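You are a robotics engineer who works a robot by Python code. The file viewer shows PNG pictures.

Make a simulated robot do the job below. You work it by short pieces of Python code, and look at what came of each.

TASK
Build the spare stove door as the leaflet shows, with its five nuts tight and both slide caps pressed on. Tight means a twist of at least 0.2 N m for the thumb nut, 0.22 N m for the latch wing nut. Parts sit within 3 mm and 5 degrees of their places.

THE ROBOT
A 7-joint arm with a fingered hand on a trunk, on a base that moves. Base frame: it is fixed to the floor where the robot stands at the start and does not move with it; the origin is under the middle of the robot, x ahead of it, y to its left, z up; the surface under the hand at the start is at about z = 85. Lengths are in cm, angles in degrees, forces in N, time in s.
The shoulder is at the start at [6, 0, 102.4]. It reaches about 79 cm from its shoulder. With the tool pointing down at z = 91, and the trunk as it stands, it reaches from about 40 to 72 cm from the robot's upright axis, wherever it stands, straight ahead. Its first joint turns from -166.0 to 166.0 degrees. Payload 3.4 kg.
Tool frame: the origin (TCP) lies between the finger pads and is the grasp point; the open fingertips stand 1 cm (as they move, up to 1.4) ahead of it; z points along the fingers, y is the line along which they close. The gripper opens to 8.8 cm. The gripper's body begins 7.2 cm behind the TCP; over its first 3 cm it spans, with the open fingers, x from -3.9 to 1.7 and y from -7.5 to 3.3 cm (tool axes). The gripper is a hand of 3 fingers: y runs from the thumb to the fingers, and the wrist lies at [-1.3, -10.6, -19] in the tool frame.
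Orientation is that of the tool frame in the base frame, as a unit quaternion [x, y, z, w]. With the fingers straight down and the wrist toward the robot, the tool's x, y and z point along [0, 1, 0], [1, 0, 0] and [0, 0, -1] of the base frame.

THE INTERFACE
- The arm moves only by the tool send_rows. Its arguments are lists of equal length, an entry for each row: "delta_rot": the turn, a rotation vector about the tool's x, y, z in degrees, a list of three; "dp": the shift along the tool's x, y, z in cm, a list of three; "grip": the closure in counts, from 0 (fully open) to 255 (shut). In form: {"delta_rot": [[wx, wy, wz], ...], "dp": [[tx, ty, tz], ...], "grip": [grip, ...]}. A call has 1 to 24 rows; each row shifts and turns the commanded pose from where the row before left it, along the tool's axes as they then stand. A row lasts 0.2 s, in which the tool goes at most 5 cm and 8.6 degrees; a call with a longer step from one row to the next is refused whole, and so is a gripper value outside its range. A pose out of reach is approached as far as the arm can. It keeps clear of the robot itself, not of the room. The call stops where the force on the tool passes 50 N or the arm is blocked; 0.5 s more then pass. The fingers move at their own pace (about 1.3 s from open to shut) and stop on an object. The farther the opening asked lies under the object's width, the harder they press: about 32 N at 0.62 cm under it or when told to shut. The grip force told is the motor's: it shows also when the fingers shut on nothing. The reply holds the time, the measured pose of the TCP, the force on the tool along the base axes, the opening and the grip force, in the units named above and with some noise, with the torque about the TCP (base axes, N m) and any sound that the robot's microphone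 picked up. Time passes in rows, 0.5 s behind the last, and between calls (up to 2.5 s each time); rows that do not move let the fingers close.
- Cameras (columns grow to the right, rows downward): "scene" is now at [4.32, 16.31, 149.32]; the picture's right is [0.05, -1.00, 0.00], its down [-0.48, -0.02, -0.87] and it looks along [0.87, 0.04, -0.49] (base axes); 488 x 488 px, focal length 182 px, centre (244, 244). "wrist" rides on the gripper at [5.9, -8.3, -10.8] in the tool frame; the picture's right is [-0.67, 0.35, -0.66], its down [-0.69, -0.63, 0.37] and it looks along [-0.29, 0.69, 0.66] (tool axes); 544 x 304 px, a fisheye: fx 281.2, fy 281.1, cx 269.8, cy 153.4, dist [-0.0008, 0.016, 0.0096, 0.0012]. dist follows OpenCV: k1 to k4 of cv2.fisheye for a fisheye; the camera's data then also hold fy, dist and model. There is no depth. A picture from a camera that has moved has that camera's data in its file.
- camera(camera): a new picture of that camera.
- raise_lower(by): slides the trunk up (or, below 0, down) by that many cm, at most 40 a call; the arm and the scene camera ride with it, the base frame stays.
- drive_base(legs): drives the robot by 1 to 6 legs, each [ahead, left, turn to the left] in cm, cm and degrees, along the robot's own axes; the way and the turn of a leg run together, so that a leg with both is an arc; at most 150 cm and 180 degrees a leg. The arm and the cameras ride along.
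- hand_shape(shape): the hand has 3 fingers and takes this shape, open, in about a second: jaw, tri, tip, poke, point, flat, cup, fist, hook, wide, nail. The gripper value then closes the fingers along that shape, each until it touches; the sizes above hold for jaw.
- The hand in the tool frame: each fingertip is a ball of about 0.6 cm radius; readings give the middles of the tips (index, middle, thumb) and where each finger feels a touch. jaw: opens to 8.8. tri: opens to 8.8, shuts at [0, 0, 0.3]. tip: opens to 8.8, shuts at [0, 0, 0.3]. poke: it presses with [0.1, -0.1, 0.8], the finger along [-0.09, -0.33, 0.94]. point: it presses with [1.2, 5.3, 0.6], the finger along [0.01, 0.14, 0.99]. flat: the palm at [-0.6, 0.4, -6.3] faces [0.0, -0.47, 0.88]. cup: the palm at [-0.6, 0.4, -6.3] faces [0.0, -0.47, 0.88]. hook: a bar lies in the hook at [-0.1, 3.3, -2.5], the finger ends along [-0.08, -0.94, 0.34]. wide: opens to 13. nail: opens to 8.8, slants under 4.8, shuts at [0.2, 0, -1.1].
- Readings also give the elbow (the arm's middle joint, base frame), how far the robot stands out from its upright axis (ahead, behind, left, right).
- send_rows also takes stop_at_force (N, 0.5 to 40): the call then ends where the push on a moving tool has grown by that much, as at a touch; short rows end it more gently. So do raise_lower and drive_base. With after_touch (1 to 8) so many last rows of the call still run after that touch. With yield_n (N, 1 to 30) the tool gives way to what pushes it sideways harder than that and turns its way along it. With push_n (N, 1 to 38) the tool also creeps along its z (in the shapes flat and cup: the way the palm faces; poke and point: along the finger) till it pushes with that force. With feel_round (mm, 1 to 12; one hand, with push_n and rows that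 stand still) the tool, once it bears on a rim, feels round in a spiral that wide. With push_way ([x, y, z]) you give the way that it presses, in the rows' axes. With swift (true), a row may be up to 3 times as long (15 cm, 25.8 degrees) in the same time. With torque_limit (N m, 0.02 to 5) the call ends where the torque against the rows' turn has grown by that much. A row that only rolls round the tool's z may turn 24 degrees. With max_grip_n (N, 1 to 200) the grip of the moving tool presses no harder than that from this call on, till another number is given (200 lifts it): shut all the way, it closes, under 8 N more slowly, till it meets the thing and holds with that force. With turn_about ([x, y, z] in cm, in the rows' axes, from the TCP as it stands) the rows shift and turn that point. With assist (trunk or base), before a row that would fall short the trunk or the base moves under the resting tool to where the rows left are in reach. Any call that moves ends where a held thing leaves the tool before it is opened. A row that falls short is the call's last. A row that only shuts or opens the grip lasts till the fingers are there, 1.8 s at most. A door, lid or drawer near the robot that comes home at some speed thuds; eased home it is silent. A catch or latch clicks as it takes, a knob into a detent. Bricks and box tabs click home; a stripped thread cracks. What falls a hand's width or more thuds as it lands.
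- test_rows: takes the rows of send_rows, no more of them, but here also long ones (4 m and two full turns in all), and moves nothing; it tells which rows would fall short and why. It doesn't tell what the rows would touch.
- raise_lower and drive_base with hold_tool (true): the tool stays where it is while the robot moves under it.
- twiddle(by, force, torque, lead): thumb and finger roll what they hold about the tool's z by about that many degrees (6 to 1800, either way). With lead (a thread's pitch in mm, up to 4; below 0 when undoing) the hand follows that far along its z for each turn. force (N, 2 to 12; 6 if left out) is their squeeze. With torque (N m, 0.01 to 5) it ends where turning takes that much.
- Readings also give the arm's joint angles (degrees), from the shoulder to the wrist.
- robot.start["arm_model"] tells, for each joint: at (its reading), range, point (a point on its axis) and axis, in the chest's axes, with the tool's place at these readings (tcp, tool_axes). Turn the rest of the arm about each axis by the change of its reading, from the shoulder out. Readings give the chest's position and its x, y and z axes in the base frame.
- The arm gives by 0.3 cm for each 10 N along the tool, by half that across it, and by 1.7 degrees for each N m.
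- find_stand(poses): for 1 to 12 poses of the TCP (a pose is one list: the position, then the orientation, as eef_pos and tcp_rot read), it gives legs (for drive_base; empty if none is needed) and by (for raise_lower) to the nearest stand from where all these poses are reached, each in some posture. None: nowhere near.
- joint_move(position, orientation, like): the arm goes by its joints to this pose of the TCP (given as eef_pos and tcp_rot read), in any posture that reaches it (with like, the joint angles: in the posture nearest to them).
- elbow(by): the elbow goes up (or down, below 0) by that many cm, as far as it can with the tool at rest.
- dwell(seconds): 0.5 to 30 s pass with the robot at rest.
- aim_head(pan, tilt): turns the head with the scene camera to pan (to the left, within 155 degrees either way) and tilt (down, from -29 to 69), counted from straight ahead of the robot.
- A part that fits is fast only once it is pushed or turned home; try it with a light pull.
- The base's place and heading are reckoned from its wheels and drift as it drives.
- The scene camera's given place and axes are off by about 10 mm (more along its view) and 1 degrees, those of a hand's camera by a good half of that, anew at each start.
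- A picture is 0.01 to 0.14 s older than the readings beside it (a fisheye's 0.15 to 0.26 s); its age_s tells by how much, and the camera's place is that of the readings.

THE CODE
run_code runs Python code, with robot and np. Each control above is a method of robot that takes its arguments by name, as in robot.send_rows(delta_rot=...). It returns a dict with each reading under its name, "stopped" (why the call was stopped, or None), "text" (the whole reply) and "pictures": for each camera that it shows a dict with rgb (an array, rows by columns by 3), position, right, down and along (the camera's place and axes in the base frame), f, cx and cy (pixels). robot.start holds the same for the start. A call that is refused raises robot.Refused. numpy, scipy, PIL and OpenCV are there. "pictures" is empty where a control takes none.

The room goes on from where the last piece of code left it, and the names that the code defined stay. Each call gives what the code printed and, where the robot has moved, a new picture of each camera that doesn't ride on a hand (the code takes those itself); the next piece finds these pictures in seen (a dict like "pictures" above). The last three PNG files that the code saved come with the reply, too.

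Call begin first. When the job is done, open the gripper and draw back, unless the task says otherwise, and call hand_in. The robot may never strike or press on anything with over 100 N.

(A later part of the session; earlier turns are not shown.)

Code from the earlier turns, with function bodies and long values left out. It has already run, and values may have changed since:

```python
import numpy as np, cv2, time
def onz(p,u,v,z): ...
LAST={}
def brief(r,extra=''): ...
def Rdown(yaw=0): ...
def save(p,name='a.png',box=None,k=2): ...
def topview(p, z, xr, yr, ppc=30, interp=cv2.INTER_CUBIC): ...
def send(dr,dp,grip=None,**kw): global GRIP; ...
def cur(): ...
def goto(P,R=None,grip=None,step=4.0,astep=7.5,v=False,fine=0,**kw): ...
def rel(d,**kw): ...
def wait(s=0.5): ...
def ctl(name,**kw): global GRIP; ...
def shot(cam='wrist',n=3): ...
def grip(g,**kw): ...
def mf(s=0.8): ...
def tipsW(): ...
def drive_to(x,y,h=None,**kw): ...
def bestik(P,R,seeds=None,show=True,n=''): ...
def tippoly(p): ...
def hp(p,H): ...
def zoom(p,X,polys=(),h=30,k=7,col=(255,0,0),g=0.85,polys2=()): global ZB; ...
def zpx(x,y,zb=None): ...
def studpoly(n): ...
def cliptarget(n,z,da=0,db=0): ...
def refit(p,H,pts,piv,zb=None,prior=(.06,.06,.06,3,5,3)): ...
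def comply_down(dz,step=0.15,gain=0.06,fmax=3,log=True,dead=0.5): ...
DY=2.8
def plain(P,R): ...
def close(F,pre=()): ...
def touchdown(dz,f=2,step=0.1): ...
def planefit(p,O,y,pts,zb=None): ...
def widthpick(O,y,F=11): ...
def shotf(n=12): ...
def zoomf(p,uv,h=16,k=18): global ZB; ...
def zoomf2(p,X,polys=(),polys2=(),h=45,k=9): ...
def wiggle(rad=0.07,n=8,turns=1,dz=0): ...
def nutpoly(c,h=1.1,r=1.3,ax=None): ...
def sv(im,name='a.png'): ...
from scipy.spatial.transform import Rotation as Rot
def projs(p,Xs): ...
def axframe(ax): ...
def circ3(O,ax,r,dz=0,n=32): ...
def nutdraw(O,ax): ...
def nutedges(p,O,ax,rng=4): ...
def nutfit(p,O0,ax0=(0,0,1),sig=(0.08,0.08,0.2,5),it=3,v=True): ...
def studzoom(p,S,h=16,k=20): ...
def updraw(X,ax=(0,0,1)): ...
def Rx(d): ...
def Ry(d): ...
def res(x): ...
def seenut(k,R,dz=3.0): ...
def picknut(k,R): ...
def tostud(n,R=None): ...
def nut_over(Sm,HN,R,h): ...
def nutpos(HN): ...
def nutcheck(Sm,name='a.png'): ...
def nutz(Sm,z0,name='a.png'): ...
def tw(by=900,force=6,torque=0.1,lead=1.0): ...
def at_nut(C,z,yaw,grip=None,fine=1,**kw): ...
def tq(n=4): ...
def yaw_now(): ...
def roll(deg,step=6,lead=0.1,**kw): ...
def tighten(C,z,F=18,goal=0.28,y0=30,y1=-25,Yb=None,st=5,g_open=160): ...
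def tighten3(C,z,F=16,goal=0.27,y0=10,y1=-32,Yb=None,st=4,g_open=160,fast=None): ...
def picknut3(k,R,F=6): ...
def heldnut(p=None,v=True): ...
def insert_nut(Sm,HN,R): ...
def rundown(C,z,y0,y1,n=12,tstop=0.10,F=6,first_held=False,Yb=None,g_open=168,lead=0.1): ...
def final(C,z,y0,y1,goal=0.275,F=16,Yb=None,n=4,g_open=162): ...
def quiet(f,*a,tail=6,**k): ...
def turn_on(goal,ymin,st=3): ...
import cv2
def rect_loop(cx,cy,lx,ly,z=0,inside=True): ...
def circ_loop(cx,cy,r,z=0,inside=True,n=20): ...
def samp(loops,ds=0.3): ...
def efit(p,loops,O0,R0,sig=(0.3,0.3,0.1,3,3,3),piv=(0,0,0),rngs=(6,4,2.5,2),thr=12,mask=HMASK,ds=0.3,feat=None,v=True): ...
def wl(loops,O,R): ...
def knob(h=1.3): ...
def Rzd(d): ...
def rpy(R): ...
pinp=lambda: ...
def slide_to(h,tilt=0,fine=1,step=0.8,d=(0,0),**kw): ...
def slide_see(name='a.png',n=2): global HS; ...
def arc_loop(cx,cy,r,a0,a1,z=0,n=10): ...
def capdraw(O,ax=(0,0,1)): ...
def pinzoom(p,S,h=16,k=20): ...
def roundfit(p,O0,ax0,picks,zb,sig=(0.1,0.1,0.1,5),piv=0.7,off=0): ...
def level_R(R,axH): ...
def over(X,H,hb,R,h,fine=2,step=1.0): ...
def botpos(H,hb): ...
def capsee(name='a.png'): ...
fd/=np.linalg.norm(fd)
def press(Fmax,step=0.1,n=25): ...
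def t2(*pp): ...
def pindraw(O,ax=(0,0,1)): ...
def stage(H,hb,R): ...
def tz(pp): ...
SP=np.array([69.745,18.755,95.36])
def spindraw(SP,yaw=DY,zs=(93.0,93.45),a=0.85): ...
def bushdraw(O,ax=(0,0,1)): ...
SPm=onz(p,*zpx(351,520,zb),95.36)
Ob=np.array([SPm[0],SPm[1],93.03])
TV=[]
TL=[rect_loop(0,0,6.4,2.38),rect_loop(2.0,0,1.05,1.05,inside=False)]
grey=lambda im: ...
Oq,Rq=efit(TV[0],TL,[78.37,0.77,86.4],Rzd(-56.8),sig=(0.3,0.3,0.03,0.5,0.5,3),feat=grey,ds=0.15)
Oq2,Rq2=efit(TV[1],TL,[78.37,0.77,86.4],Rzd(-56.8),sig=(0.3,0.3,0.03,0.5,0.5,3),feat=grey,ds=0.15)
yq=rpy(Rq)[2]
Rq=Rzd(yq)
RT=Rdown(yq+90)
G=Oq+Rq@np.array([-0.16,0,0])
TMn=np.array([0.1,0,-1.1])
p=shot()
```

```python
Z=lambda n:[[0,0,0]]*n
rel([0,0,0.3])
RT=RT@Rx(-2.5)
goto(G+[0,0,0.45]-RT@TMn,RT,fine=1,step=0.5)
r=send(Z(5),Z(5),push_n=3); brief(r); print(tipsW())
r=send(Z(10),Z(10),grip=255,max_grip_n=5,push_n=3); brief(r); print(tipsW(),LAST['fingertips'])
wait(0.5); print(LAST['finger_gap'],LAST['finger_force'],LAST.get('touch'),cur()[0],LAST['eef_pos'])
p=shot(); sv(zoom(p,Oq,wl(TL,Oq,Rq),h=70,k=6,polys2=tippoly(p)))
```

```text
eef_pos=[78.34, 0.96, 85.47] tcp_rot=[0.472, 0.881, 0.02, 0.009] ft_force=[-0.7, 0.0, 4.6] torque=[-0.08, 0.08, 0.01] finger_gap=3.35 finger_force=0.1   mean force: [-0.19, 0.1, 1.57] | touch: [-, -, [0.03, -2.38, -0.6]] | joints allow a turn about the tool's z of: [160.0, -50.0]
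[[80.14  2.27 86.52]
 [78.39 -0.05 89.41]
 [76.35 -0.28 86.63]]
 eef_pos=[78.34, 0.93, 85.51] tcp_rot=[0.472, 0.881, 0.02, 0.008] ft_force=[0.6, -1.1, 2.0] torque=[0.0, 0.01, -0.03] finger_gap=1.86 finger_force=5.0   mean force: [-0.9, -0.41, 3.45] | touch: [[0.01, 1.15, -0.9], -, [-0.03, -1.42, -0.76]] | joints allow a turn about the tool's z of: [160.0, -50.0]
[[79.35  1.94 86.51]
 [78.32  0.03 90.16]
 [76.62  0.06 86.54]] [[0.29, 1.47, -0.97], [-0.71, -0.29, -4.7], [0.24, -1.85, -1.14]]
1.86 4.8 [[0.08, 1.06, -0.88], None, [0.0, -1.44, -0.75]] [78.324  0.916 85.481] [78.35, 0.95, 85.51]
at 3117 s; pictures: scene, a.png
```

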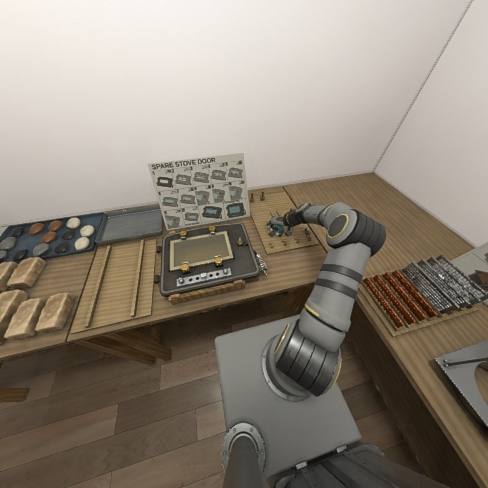

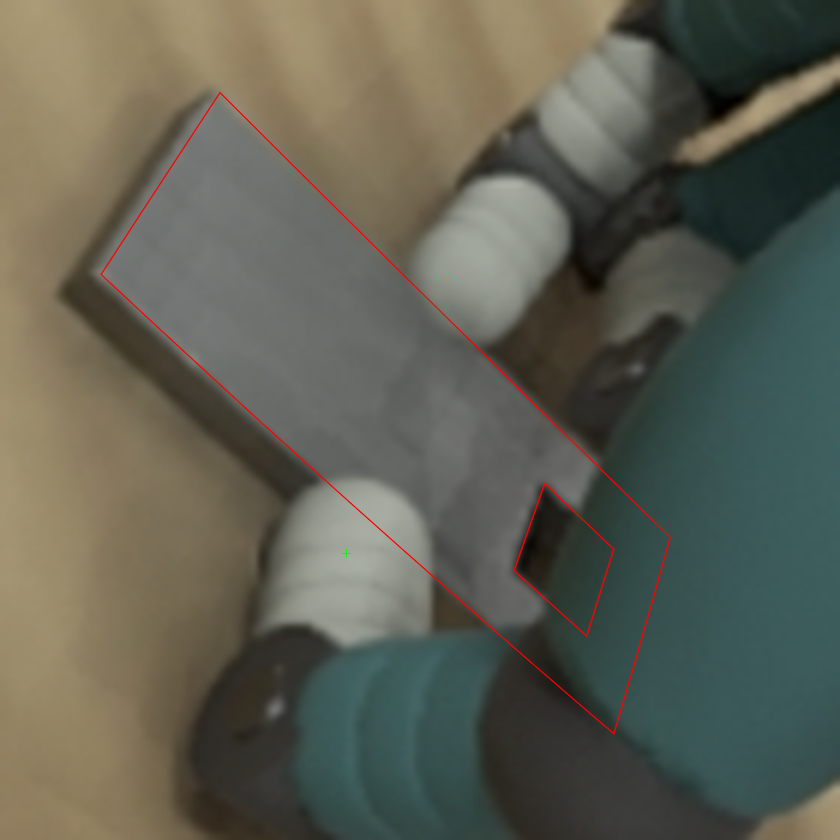

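```python
NMASK=np.zeros((304,544),np.uint8)
cv2.fillPoly(NMASK,[np.array([(468,540),(490,440),(520,425),(560,440),(575,470),(590,440),(575,375),(540,350),(560,300),(650,220),(710,190),(790,205),(880,235),(1088,260),(1088,608),(470,608)])//2],1)
P,R=cur(); HT=(R.T@(Oq-P),R.T@Rq)
def tongue_see(name='a.png',extra=[],h=70,k=6):
    global HT
    p=shot('wrist',3); P,R=cur()
    O,R_=efit(p,TL,P+R@HT[0],R@HT[1],sig=(0.15,0.15,0.1,6,10,5),feat=grey,ds=0.15,mask=NMASK,rngs=(8,5,3,2),thr=8)
    HT=(R.T@(O-P),R.T@R_); print(O.round(2),rpy(R_),LAST['finger_gap'],LAST['finger_force'],LAST.get('touch'))
    sv(zoom(p,O,wl(TL,O,R_)+extra,h=h,k=k),name); return p,O,R_
rel([0,0,0.8],step=0.4); wait(0.6); print(mf())
p,O,R_=tongue_see()
```

```text
[ 0.09  0.18 -0.85]
efit d [-0.1  -0.11 -0.01  1.08 -1.64 -0.01] n 46 of 140 med 0.07 mad 0.13
[78.24  0.8  87.14] [  1.13  -1.62 -56.48] 1.82 5.1 [[0.16, 1.15, -0.81], None, [-0.02, -1.31, -0.72]]
at 3119 s; pictures: scene, a.png
```

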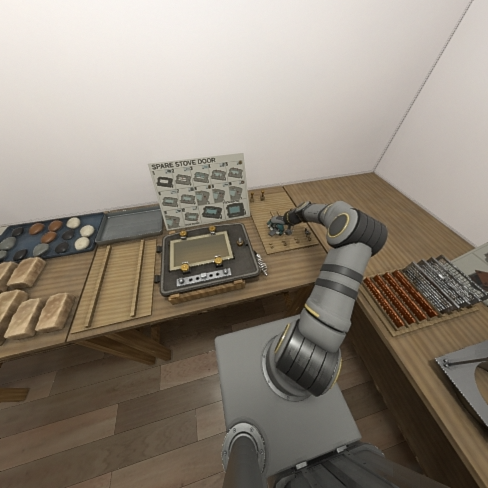

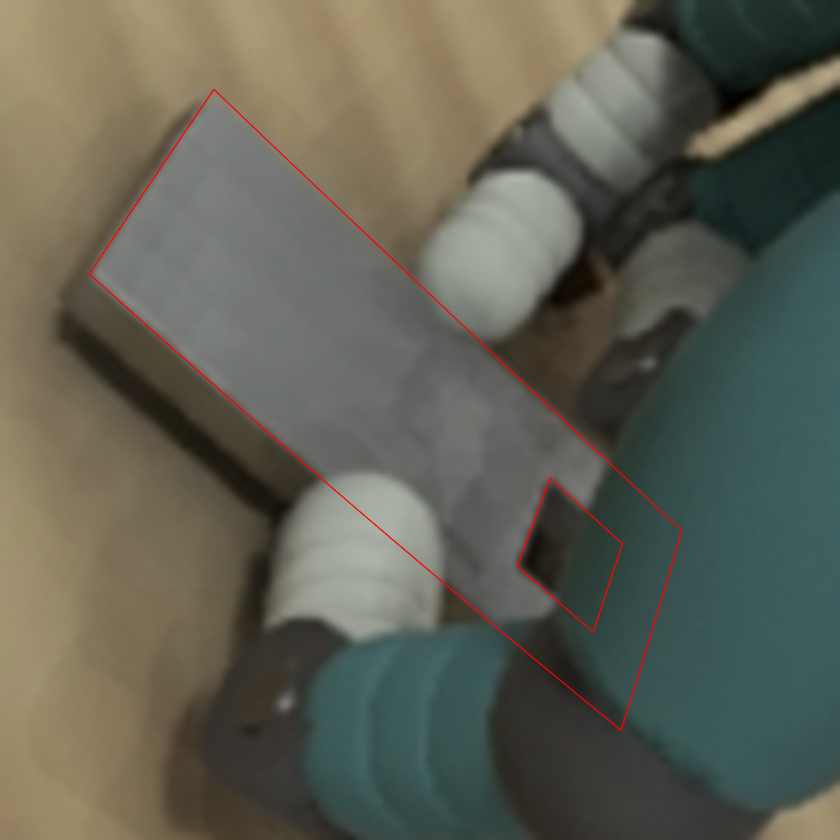

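```python
Rn2=Rdown(72)@Rx(-2.5); Rn3=Rdown(-108)@Rx(-2.5)
bestik(np.array([77.3,-4.5,85.5]),Rn2); bestik(np.array([77.3,-4.5,85.5]),Rn3)
P,R=cur()
goto(np.array([77.3,-4.5,P[2]+0.4]),Rn2,step=1,astep=4,fine=1); wait(0.5)
p,O,R_=tongue_see('b.png')
touchdown(1.6,2,0.1); wait(0.5)
p,O,R_=tongue_see('c.png')
grip(158); wait(0.5)
rel([0,0,3],step=1); rel([0,0,11])
goto(np.array([77,-4,100.]),Rdown(0),step=3)
plain(np.array([77,-4,100.]),Rdown(-60))
Oq=np.array([O[0],O[1],86.4]); Rq=Rzd(rpy(R_)[2])
goto(Oq+[0,0,3.5],Rdown(rpy(Rq)[2]-90),fine=1,step=3); wait(0.6); print(LAST['joint angles'])
p=shotf(4)
Oq,Rq=efit(p,TL,Oq,Rq,sig=(0.3,0.3,0.03,0.5,0.5,4),feat=grey,ds=0.15,mask=NMASK); print(Oq,rpy(Rq))
sv(zoom(p,Oq,wl(TL,Oq,Rq),h=70,k=6))
```

```text
[  35.   77.    6.   31.   33.   83. -110.] err 0.0 0.0 elbow [ 48.  -1. 111.] wrist [ 75. -16. 104.]
 [ 11.  64.   3.  55. -43.  75. 118.] err 0.0 0.0 elbow [ 51.  10. 116.] wrist [ 80.   7. 104.]
efit d [ -0.06  -0.08  -0.04  -5.46 -11.77  -1.  ] n 57 of 140 med 0.04 mad 0.1
[77.18 -4.73 87.49] [ -4.22 -13.76 -18.89] 1.84 4.6 [[-0.06, 1.1, -0.56], None, [-0.09, -1.27, -0.62]]
goto eef_pos=[77.3, -4.48, 85.93] tcp_rot=[0.158, 0.987, 0.023, 0.005] ft_force=[0.1, -0.5, -0.6] torque=[0.01, -0.02, 0.0] finger_gap=1.8 finger_force=4.6 STOP: stopped in row 10: the force on the tool changed by as much as was asked; the commanded pose now lies on the row's line, as far along as the tool got touch: [[-0.13, 1.05, -0.47], -, [-0.05, -1.31, -0.49]] | joints allow a turn about the tool's z of: [200.0, 0.0] | stopped in row 10: the force on the tool changed by as much as was asked; the commanded pose now lies on the row's line, as far along as the tool got
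efit d [-0.03 -0.02 -0.12  3.74 14.37  0.71] n 66 of 140 med -0.01 mad 0.14
[77.18 -4.73 86.64] [ -0.37   0.49 -18.87] 1.8 4.7 [[-0.08, 1.05, -0.5], None, [-0.05, -1.34, -0.59]]
jm eef_pos=[76.99, -4.01, 100.02] tcp_rot=[0.966, 0.26, 0.0, 0.001] ft_force=[0.6, 0.8, -0.6] torque=[0.01, -0.02, 0.01] finger_gap=3.35 finger_force=0.1   
[16.7, 28.9, 3.3, 86.3, -41.5, 46.3, 73.0]
[9.7, 58.3, -3.0, 56.4, -34.8, 75.9, 112.3]
efit d [-0.04  0.1   0.01 -0.45 -0.12 -0.25] n 102 of 140 med -0.01 mad 0.13
[77.173 -4.617 86.41 ] [ -0.45  -0.12 -19.12]
at 3139 s; pictures: scene, b.png, c.png, a.png
```

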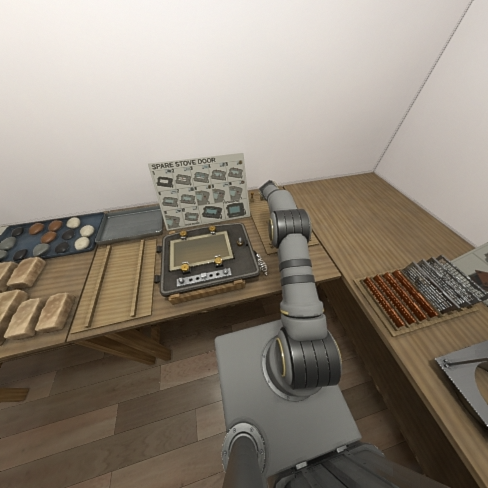

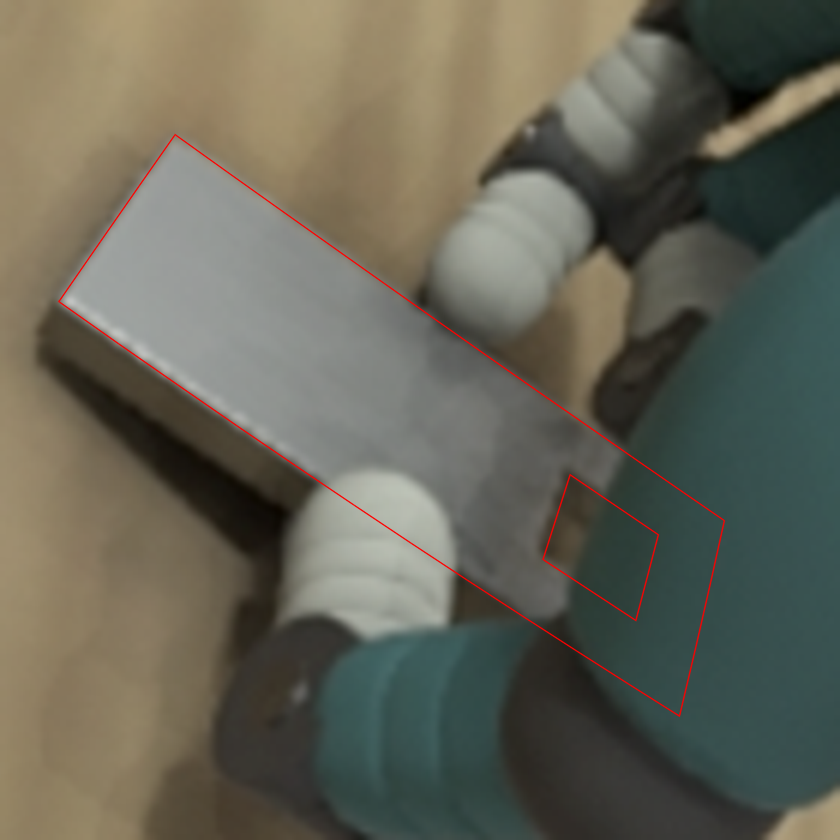

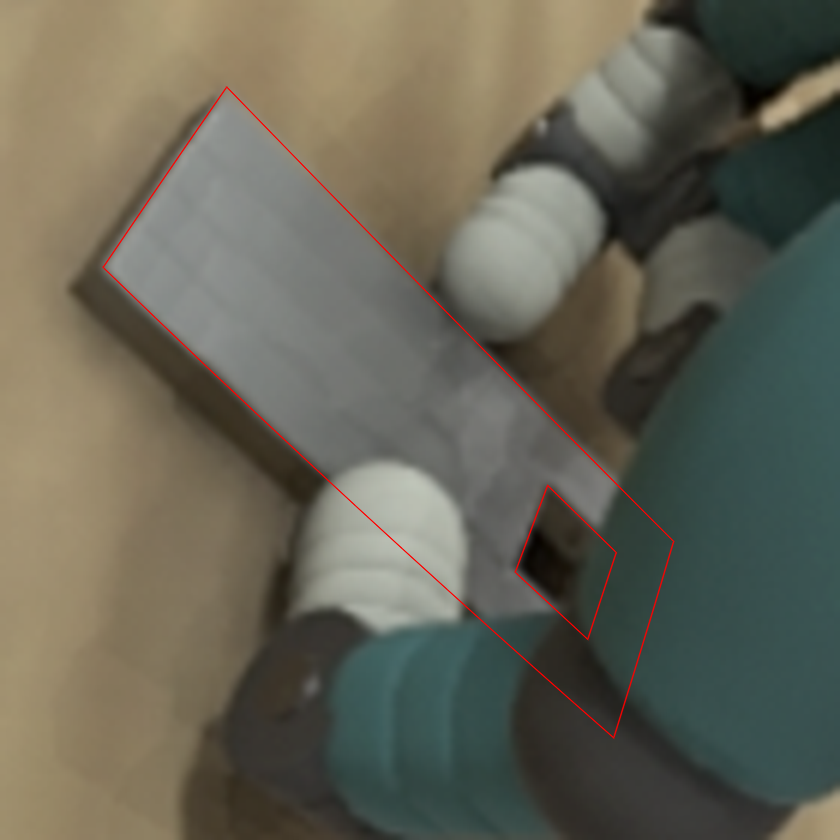

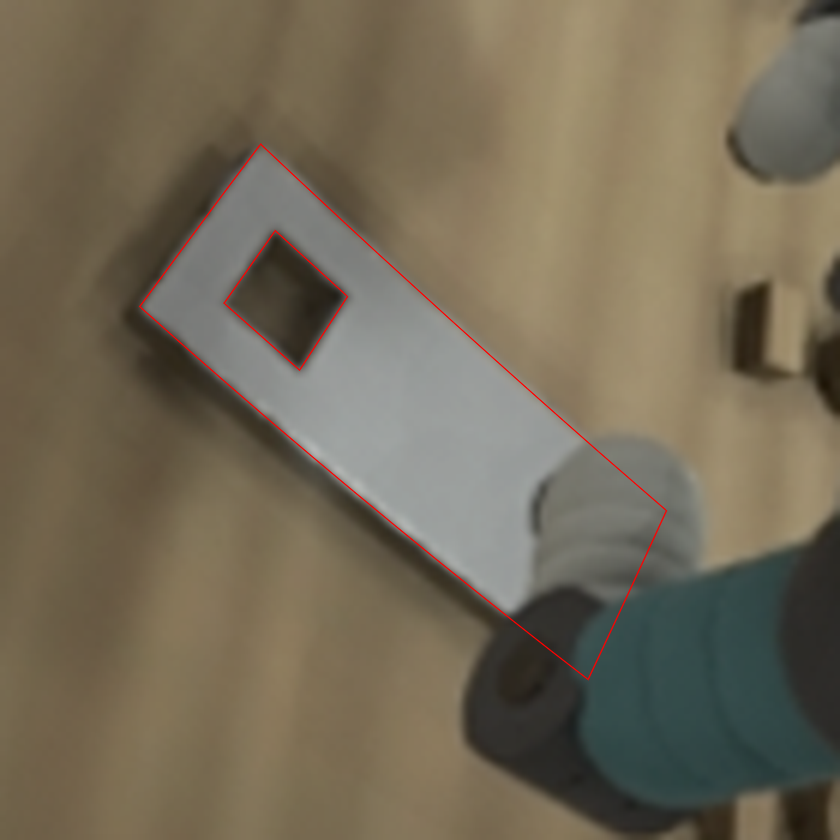

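```python
yq=rpy(Rq)[2]; Rq=Rzd(yq)
RT=Rdown(yq-90)@Rx(-2.5); RP=Rdown(DY)@Rx(-2.5)
q0=LAST['joint angles']
rel([0,0,7])
goto(np.array([69.9,15.0,97.0]),RP,step=4,astep=8); wait(0.6); print(LAST['joint angles'],LAST['elbow'])
goto(np.array([69.9,16.6,96.0]),RP,fine=1); wait(0.6)
p=shotf(6)
sv(zoom(p,SP-[0,0,1.4],spindraw(SP)+bushdraw(np.array([SP[0],SP[1],93.03])),h=40,k=10)); zb=ZB; save(p,'b.png')
```

```text
[32.6, 8.0, 30.7, 124.4, -12.7, 9.3, 8.3] [32.95, 11.56, 133.36]
at 3147 s; pictures: scene, a.png, b.png
```

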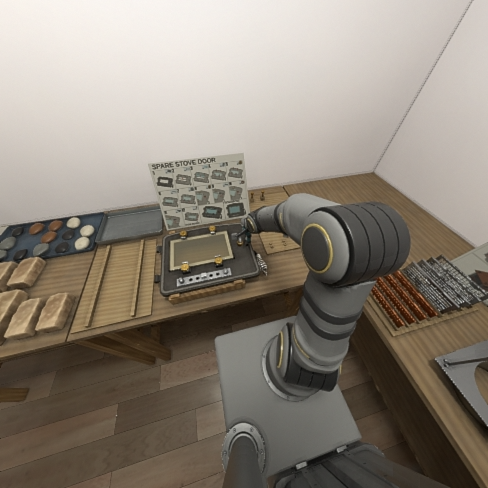

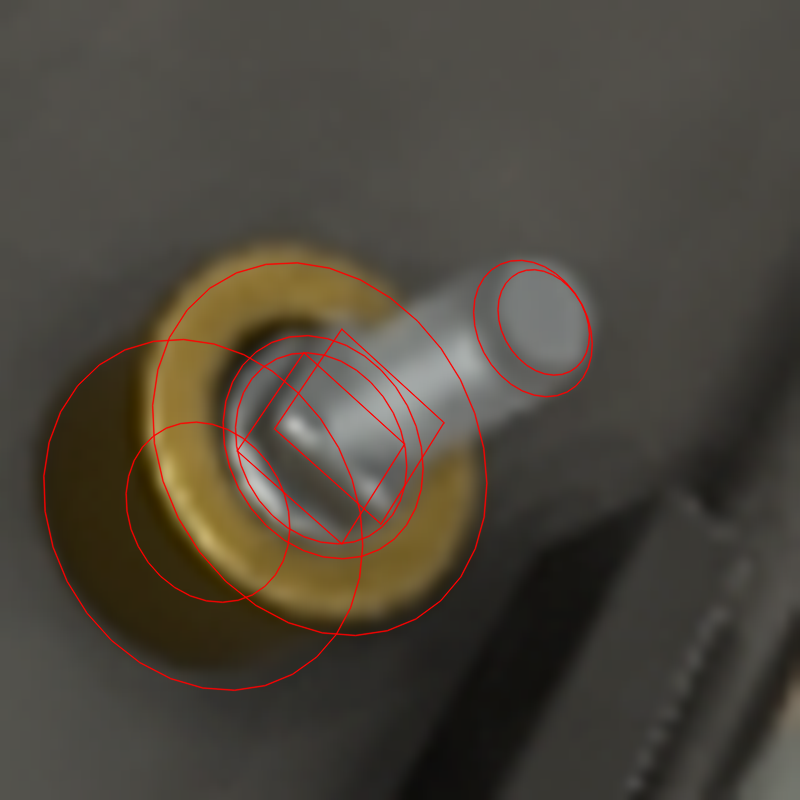

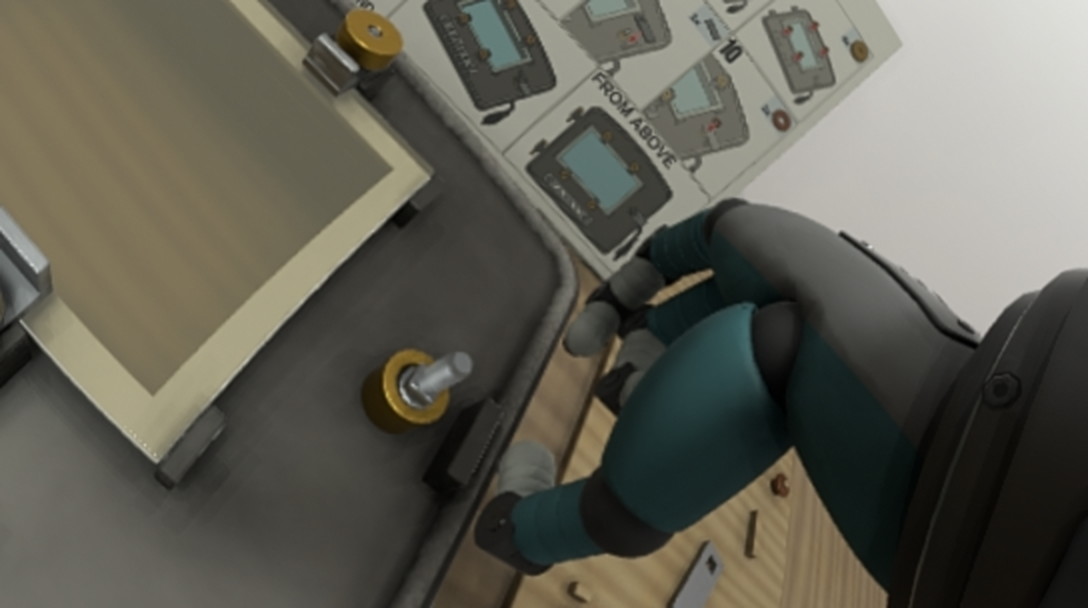

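```python
SPm=onz(p,*zpx(549,315,zb),95.36); print(SPm)
rel([0,-1.5,2])
goto(np.array([77.2,-4.6,97.]),RT,step=4,astep=8); print(LAST['joint angles'])
goto(Oq+[0,0,3.0],RT,fine=1,step=2.5); wait(0.6)
p=shotf(3)
Oq,Rq=efit(p,TL,Oq,Rq,sig=(0.3,0.3,0.03,0.5,0.5,4),feat=grey,ds=0.15,mask=NMASK); Rq=Rzd(rpy(Rq)[2]); print(Oq,rpy(Rq))
G=Oq+Rq@np.array([-0.16,0,0]); TMn=np.array([0.03,-0.1,-1.1])
goto(G+[0,0,0.5]-RT@TMn,RT,fine=2,step=0.8,stop_at_force=3)
r=send(Z(6),Z(6),push_n=3); brief(r)
r=send(Z(9),Z(9),grip=255,max_grip_n=5,push_n=3); brief(r); print(LAST['fingertips'])
P,R=cur(); HT=(R.T@(Oq-P),R.T@Rq)
rel([0,0,0.8],step=0.4)
p,O,R_=tongue_see('b.png')
def tongue_to(h,fine=1,step=1.0,maxtilt=15,**kw):
    Rt_=Rzd(DY+90); R=Rt_@HT[1].T
    rv_=Rot.from_matrix(RP.T@R).as_rotvec(); a=np.degrees(np.linalg.norm(rv_))
    if a>maxtilt: R=RP@Rot.from_rotvec(rv_*maxtilt/a).as_matrix()
    hole=HT[0]+HT[1]@np.array([2.0,0,-0.2])
    return goto(SPm+[0,0,h+0.2]-R@hole,R,fine=fine,step=step,astep=4,**kw)
if 1.5<LAST['finger_gap']<2.3 and abs(rpy(R_)[1])<8:
    rel([0,0,11],step=3)
    goto(np.array([69.9,16.5,97.0]),RP,step=4,astep=8)
    if not LAST['stopped']:
        p,O,R_=tongue_see('c.png',extra=spindraw(SPm)); print(LAST['joint angles'])
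```

```text
[69.804 18.752 95.36 ]
[8.8, 53.9, -3.0, 51.8, -36.1, 84.8, 108.3]
efit d [-0.    0.02  0.02 -0.74 -0.11 -0.33] n 100 of 140 med 0.03 mad 0.15
[77.179 -4.599 86.428] [  0.     0.   -19.45]
 eef_pos=[77.0, -4.65, 85.54] tcp_rot=[0.986, -0.168, -0.003, 0.019] ft_force=[-0.6, 1.7, 4.0] torque=[0.07, -0.03, -0.02] finger_gap=3.39 finger_force=0.1   mean force: [0.14, 0.38, 1.56] | touch: [-, -, [0.01, -2.22, -0.5]] | joints allow a turn about the tool's z of: [20.0, -180.0]
 eef_pos=[76.99, -4.67, 85.55] tcp_rot=[0.985, -0.169, -0.003, 0.021] ft_force=[-1.0, 0.1, 2.5] torque=[0.02, -0.03, 0.01] finger_gap=1.92 finger_force=5.2   mean force: [0.27, 1.04, 3.17] | touch: [[0.14, 1.06, -0.93], -, [0.17, -1.45, -0.76]] | joints allow a turn about the tool's z of: [20.0, -180.0]
[[0.18, 1.48, -0.98], [-0.74, -0.33, -4.67], [0.17, -1.72, -1.19]]
efit d [-0.02  0.03  0.   -1.23  0.66  1.03] n 77 of 140 med -0.0 mad 0.13
[77.22 -4.64 87.14] [ -1.24   0.71 -18.35] 1.92 5.3 [[0.06, 1.07, -0.8], None, [0.06, -1.29, -0.87]]
goto eef_pos=[69.76, 16.4, 96.99] tcp_rot=[0.689, 0.724, 0.015, 0.016] ft_force=[-1.0, -0.6, 0.1] torque=[-0.02, 0.0, 0.01] finger_gap=0.65 finger_force=0.0 STOP: stopped in row 15: the held thing left the tool; the commanded pose is now the measured one joints allow a turn about the tool's z of: [0.0, 0.0] | stopped in row 15: the held thing left the tool; the commanded pose is now the measured one
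at 3170 s; pictures: scene, b.png
```

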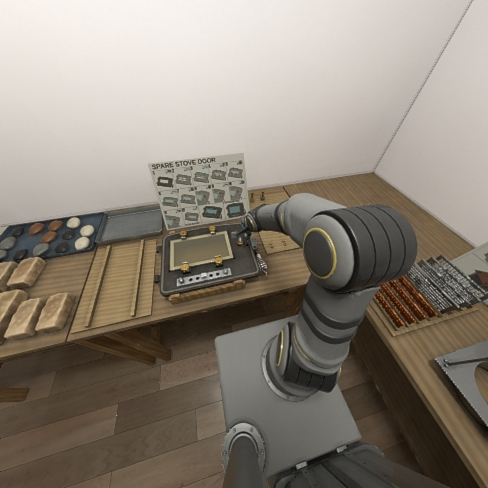

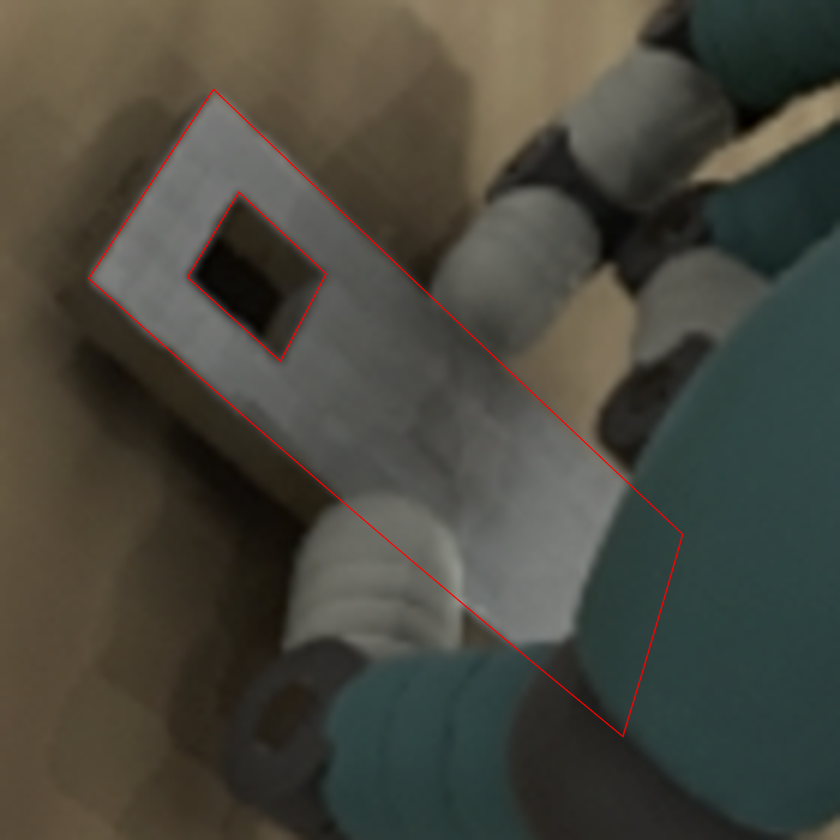

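```python
print(LAST['text'])
grip(150); rel([0,0,5]); wait(0.6)
p=shot(); save(p,'a.png')
sc=shot('scene'); save(sc,'c.png',box=(190,200,320,300),k=8)
```

```text
clock: 3169.9
eef_pos: [69.76, 16.4, 96.99]
tcp_rot: [0.689, 0.724, 0.015, 0.016]
ft_force: [-1.0, -0.6, 0.1]
torque: [-0.02, 0.0, 0.01]
finger_gap: 0.65
finger_force: 0.0
shape: nail
fingertips: [[0.31, 0.72, -1.11], [-0.72, -0.31, -3.95], [0.26, -1.04, -1.18]]
joint angles: [27.0, 8.0, 27.5, 124.4, -19.2, 9.5, 16.9]
elbow: [32.86, 11.95, 133.64]
joints allow a turn about the tool's z of: [0.0, 0.0]
trunk travel left (down, up): [-55.3, 3.7]
robot x, y, heading: [20.24, 12.83, 3.1]
stands out: [53.8, 26.8, 26.9, 26.9]
chest position: [20.33, 13.03, 108.1]
chest axes: [[0.9987, 0.0505, 0.0003], [-0.0505, 0.9987, -0.0005], [-0.0004, 0.0005, 1.0]]
head pan, tilt: [-15.1, 50.0]
stopped in row 15: the held thing left the tool; the commanded pose is now the measured one
at 3173 s; pictures: scene, a.png, c.png
```

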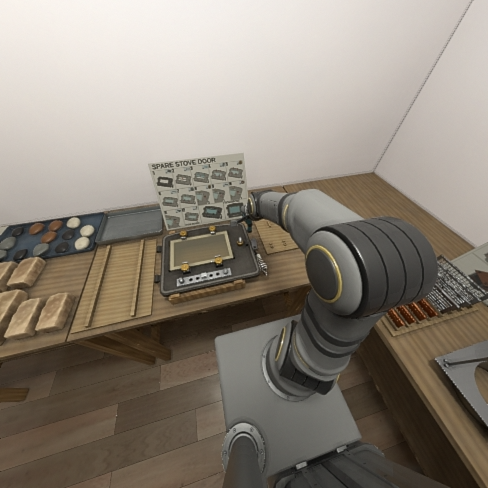

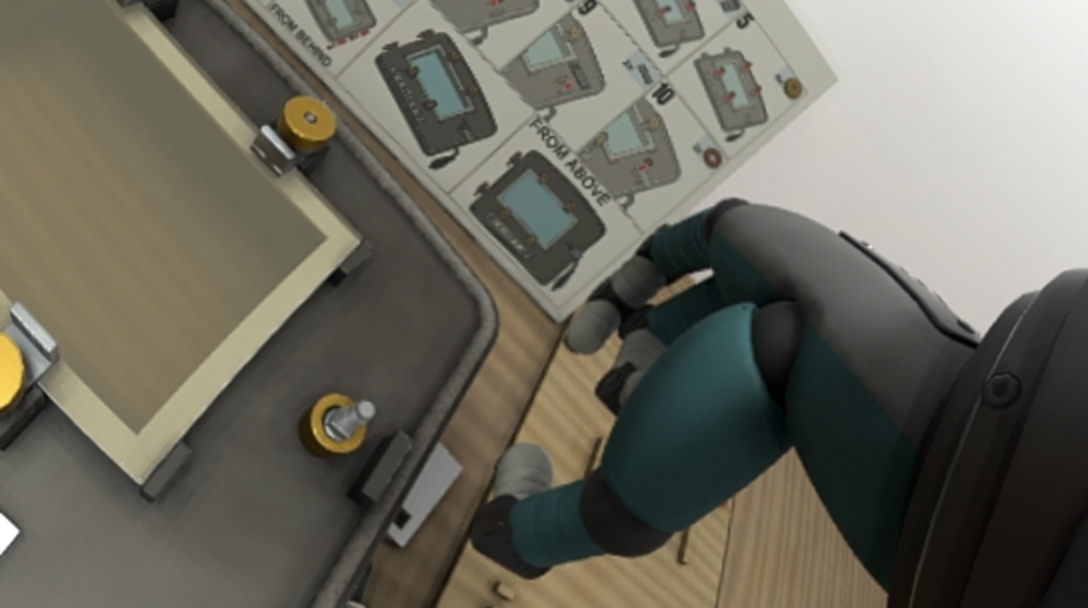

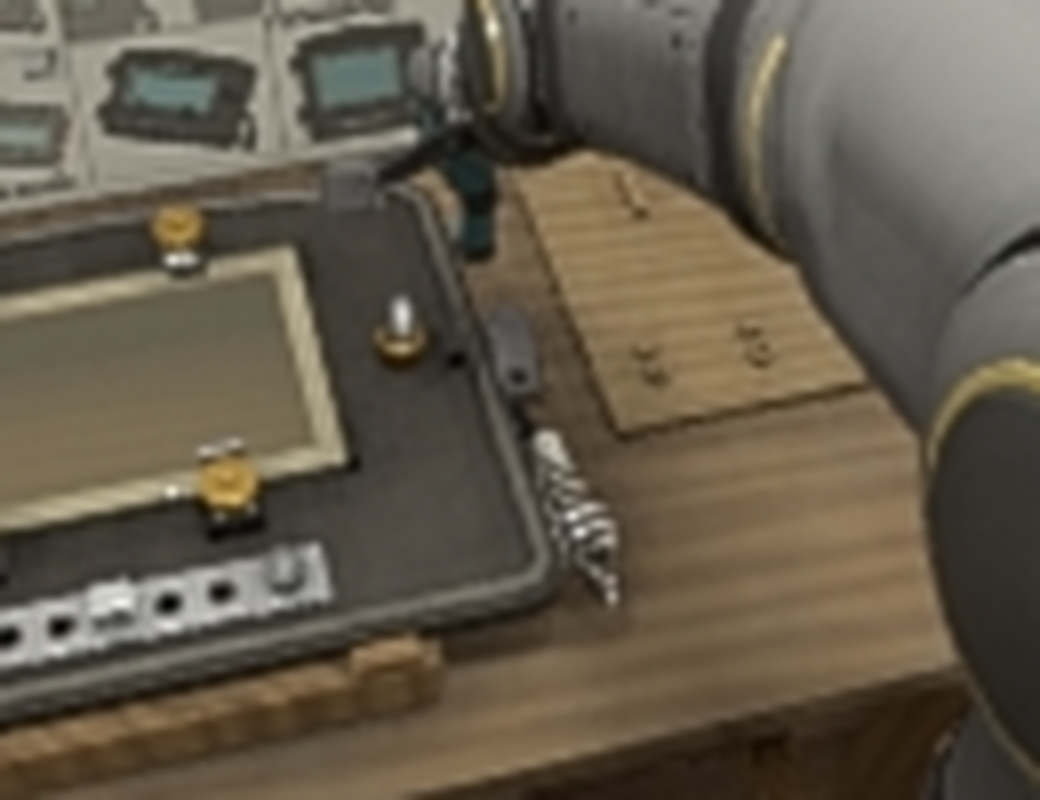

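```python
rel([0,-3,3])
ctl('hand_shape',shape='poke')
drive_to(29.0,13.2)
print(LAST['robot x, y, heading'])
plain(np.array([79,10,104.]),Rdown(70))
goto(np.array([79,12,96.]),Rdown(70),fine=1,step=2); wait(0.6)
p=shotf(4); save(p,'b.png')
sv(topview(p,85.4,(62,94),(4,20),ppc=36))
```

```text
base [29.66, 13.03, 2.8] None
[29.66, 13.03, 2.8]
jm eef_pos=[79.04, 10.01, 103.96] tcp_rot=[0.175, 0.985, -0.001, 0.0] ft_force=[-0.6, 0.0, -0.4] torque=[0.04, -0.05, 0.03] finger_gap=0.0 finger_force=0.0   
[36.2, 24.4, 18.8, 86.9, 31.1, 70.2, -97.1]
at 3183 s; pictures: scene, b.png, a.png
```

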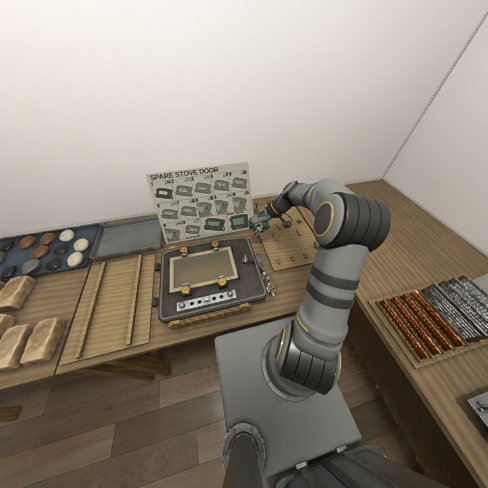

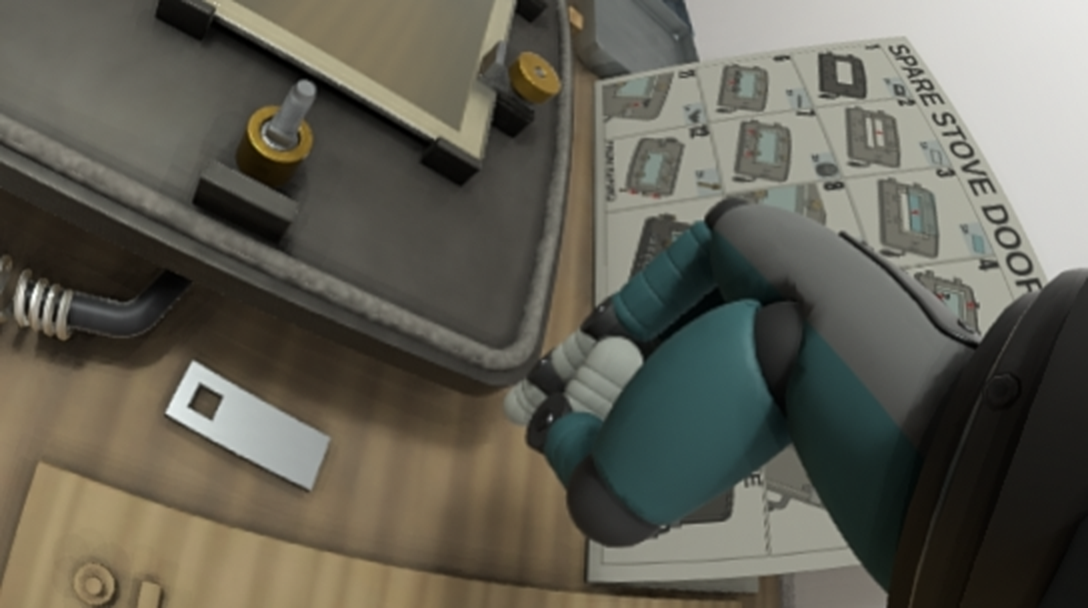

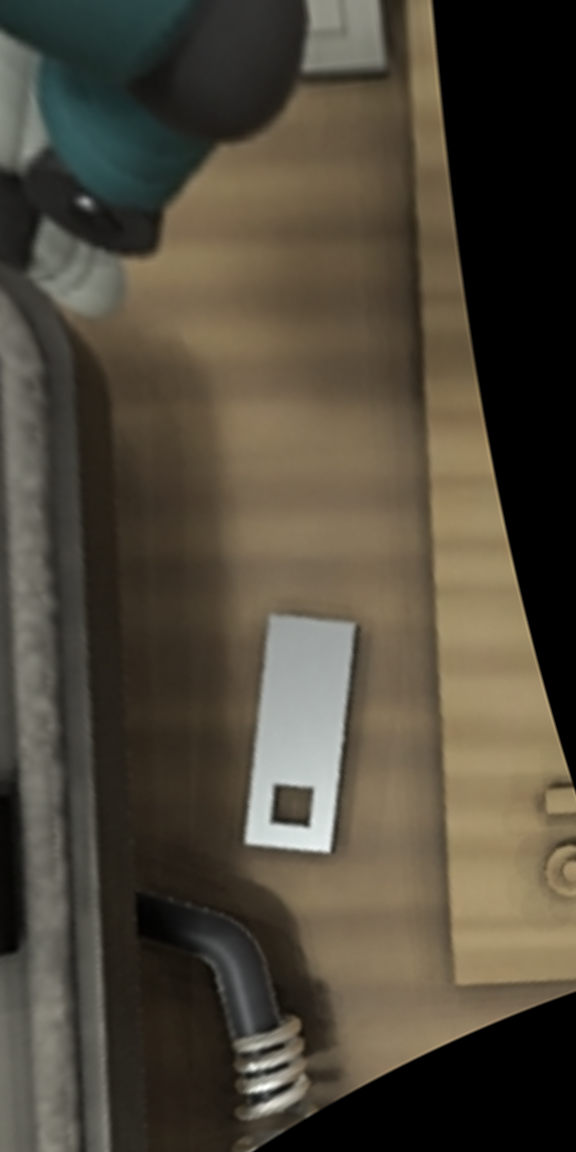

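```python
Oq,Rq=efit(p,TL,[73.65,11.65,85.4],Rzd(174),sig=(0.3,0.3,0.03,0.5,0.5,4),feat=grey,ds=0.15,mask=None); print(Oq,rpy(Rq))
Rp=level_R(Rdown(80),-fd); ft=np.array([0.2,-0.1,0.2])
Q=Oq+Rq@np.array([-2.2,0,0])
goto(Q+[0,0,9]-Rp@ft,Rp,step=2)
goto(Q+[0,0,1.2]-Rp@ft,Rp,step=1.5,fine=1,stop_at_force=3); wait(0.5); print(tipsW()[0],mf())
touchdown(1.0,2,0.1); print(tipsW()[0])
P,R=cur()
r=goto(P+[4,0.15,0],Rp,step=0.5,push_n=3.5); wait(0.6)
p=shot(); save(p,'b.png'); print(tipsW()[0],mf())
```

```text
efit d [ 0.04 -0.01  0.02 -0.17  0.02 -0.19] n 140 of 140 med 0.03 mad 0.08
[73.615 11.662 85.417] [ -0.17   0.02 173.81]
[75.87 11.45 86.61] [ 0.14 -0.23 -0.18]
goto eef_pos=[76.02, 11.47, 86.3] tcp_rot=[0.086, 0.981, 0.171, -0.028] ft_force=[0.1, -1.0, 2.3] torque=[0.03, -0.01, 0.0] finger_gap=0.0 finger_force=0.2 STOP: stopped in row 9: the force on the tool changed by as much as was asked; the commanded pose now lies on the row's line, as far along as the tool got touch: [[0.24, 0.02, 0.77], -, -] | joints allow a turn about the tool's z of: [360.0, -110.0] | stopped in row 9: the force on the tool changed by as much as was asked; the commanded pose now lies on the row's line, as far along as the tool got
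[75.82 11.54 86.02]
[79.7  11.81 85.46] [ 0.25 -0.07  0.5 ]
at 3196 s; pictures: scene, b.png
```

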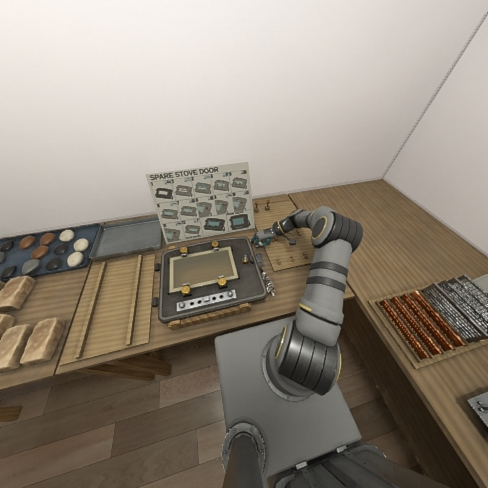

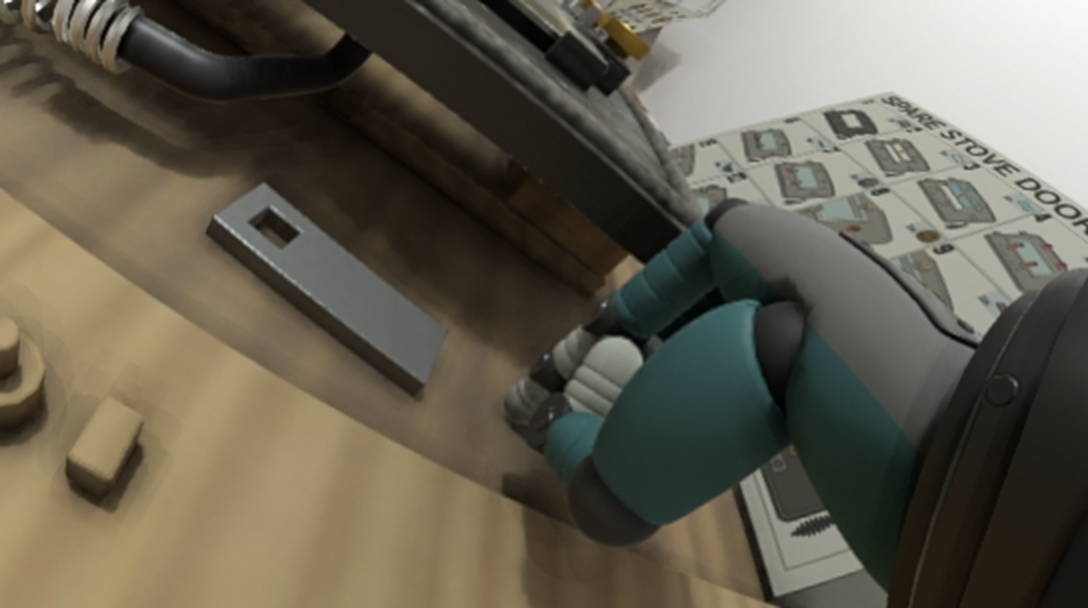

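```python
rel([0,0,1.5],step=0.7)
p=shot(); Oq,Rq=efit(p,TL,Oq,Rq,sig=(0.5,0.5,0.03,0.5,0.5,5),feat=grey,ds=0.15,mask=None,thr=6,rngs=(10,6,4,2)); print(Oq,rpy(Rq))
Rp=Rdown(84)@Rx(34)
print(Rp@np.array([5.9,-8.3,-10.8]),Rp@np.array([-1.3,-10.6,-19]),Rp@fd)
if (Rp@fd)[1]>0:
    Q=Oq+Rq@np.array([-1.9,0,0])
    goto(Q+[0,0,1.5]-Rp@ft,Rp,step=1,astep=4,fine=1,stop_at_force=3); wait(0.5); print(tipsW(),mf())
    touchdown(1.3,3,0.1); wait(0.5); print(tipsW()[0],mf(),LAST.get('touch'))
    p=shot(); save(p,'b.png')
```

```text
efit d [-0.04 -0.2   0.21 -0.96 -0.66  0.6 ] n 139 of 140 med 0.06 mad 0.12
[73.672 11.858 85.632] [ -1.14  -0.63 174.42]
[-5.956 -0.22  13.595] [ 1.485  1.691 21.679] [ 0.006 -0.804 -0.595]
at 3197 s; pictures: scene
```

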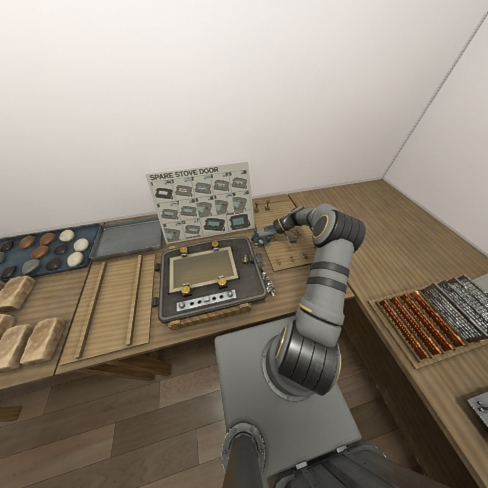

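```python
wait(0.5); p=shot(); Oq,Rq=efit(p,TL,[73.62,11.66,85.41],Rq,sig=(0.5,0.5,0.03,0.5,0.5,5),feat=grey,ds=0.15,mask=None,thr=6,rngs=(10,6,4,2)); Rq=Rzd(rpy(Rq)[2]); print(Oq,rpy(Rq))
Rp=Rdown(84)@Rx(-34)
print(Rp@np.array([5.9,-8.3,-10.8]),Rp@np.array([-1.3,-10.6,-19]),Rp@fd)
Q=Oq+Rq@np.array([-1.9,0,0])
goto(Q+[0,0,1.5]-Rp@ft,Rp,step=1,astep=4,fine=1,stop_at_force=3); wait(0.5); print(tipsW(),mf())
touchdown(1.3,3,0.1); wait(0.5); print(tipsW()[0],mf(),LAST.get('touch'))
p=shot(); save(p,'b.png')
```

```text
efit d [-0.03 -0.21  0.07 -0.09 -0.22  0.24] n 140 of 140 med 0.03 mad 0.11
[73.673 11.863 85.481] [  0.     0.   174.67]
[ -7.218 -12.233   4.312] [ -0.736 -19.442   9.824] [ 0.116  0.241 -0.964]
[[75.36 11.47 86.93]
 [76.14  9.12 90.32]
 [74.99  9.62 89.79]] [ 0.17 -0.16 -0.29]
goto eef_pos=[75.58, 11.42, 86.19] tcp_rot=[0.05, 0.955, 0.293, 0.014] ft_force=[-0.6, -0.2, 1.5] torque=[-0.02, -0.02, -0.01] finger_gap=0.0 finger_force=0.0 STOP: stopped in row 12: the force on the tool changed by as much as was asked; the commanded pose now lies on the row's line, as far along as the tool got touch: [[0.17, -0.28, 0.56], -, -] | joints allow a turn about the tool's z of: [360.0, -100.0] | stopped in row 12: the force on the tool changed by as much as was asked; the commanded pose now lies on the row's line, as far along as the tool got
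[75.35 11.62 85.97] [-0.32 -0.34  1.14] [[0.3, -0.25, 0.68], None, None]
at 3207 s; pictures: scene, b.png
```

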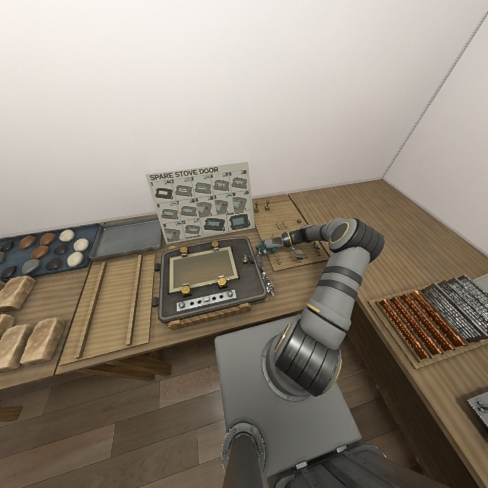

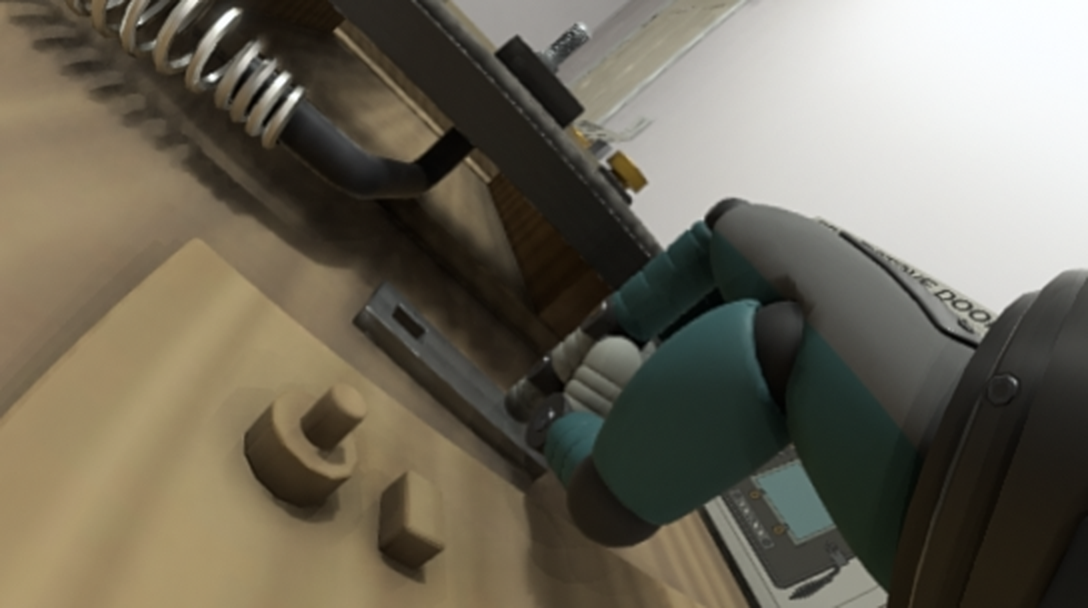

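```python
rel([0,0,-0.12]); print(mf())
rel([1.8,0.1,0],step=0.3); print(mf(),LAST.get('touch'))
p=shot(); save(p,'b.png')
O2,R2_=efit(p,TL,Oq+[1.8,0.1,0],Rq,sig=(1.0,0.5,0.03,0.5,0.5,5),feat=grey,ds=0.15,thr=5,rngs=(10,6,4,2)); print(O2,rpy(R2_))
sv(zoom(p,O2,wl(TL,O2,R2_),h=70,k=6))
```

```text
[-0.59 -0.78  2.11]
[ 0.17  0.01 -0.06] None
efit d [ 0.14  0.07  0.01 -2.82  0.17  0.57] n 66 of 140 med 0.09 mad 0.28
[75.33 11.91 85.49] [ -2.82   0.19 175.24]
at 3211 s; pictures: scene, b.png, a.png
```

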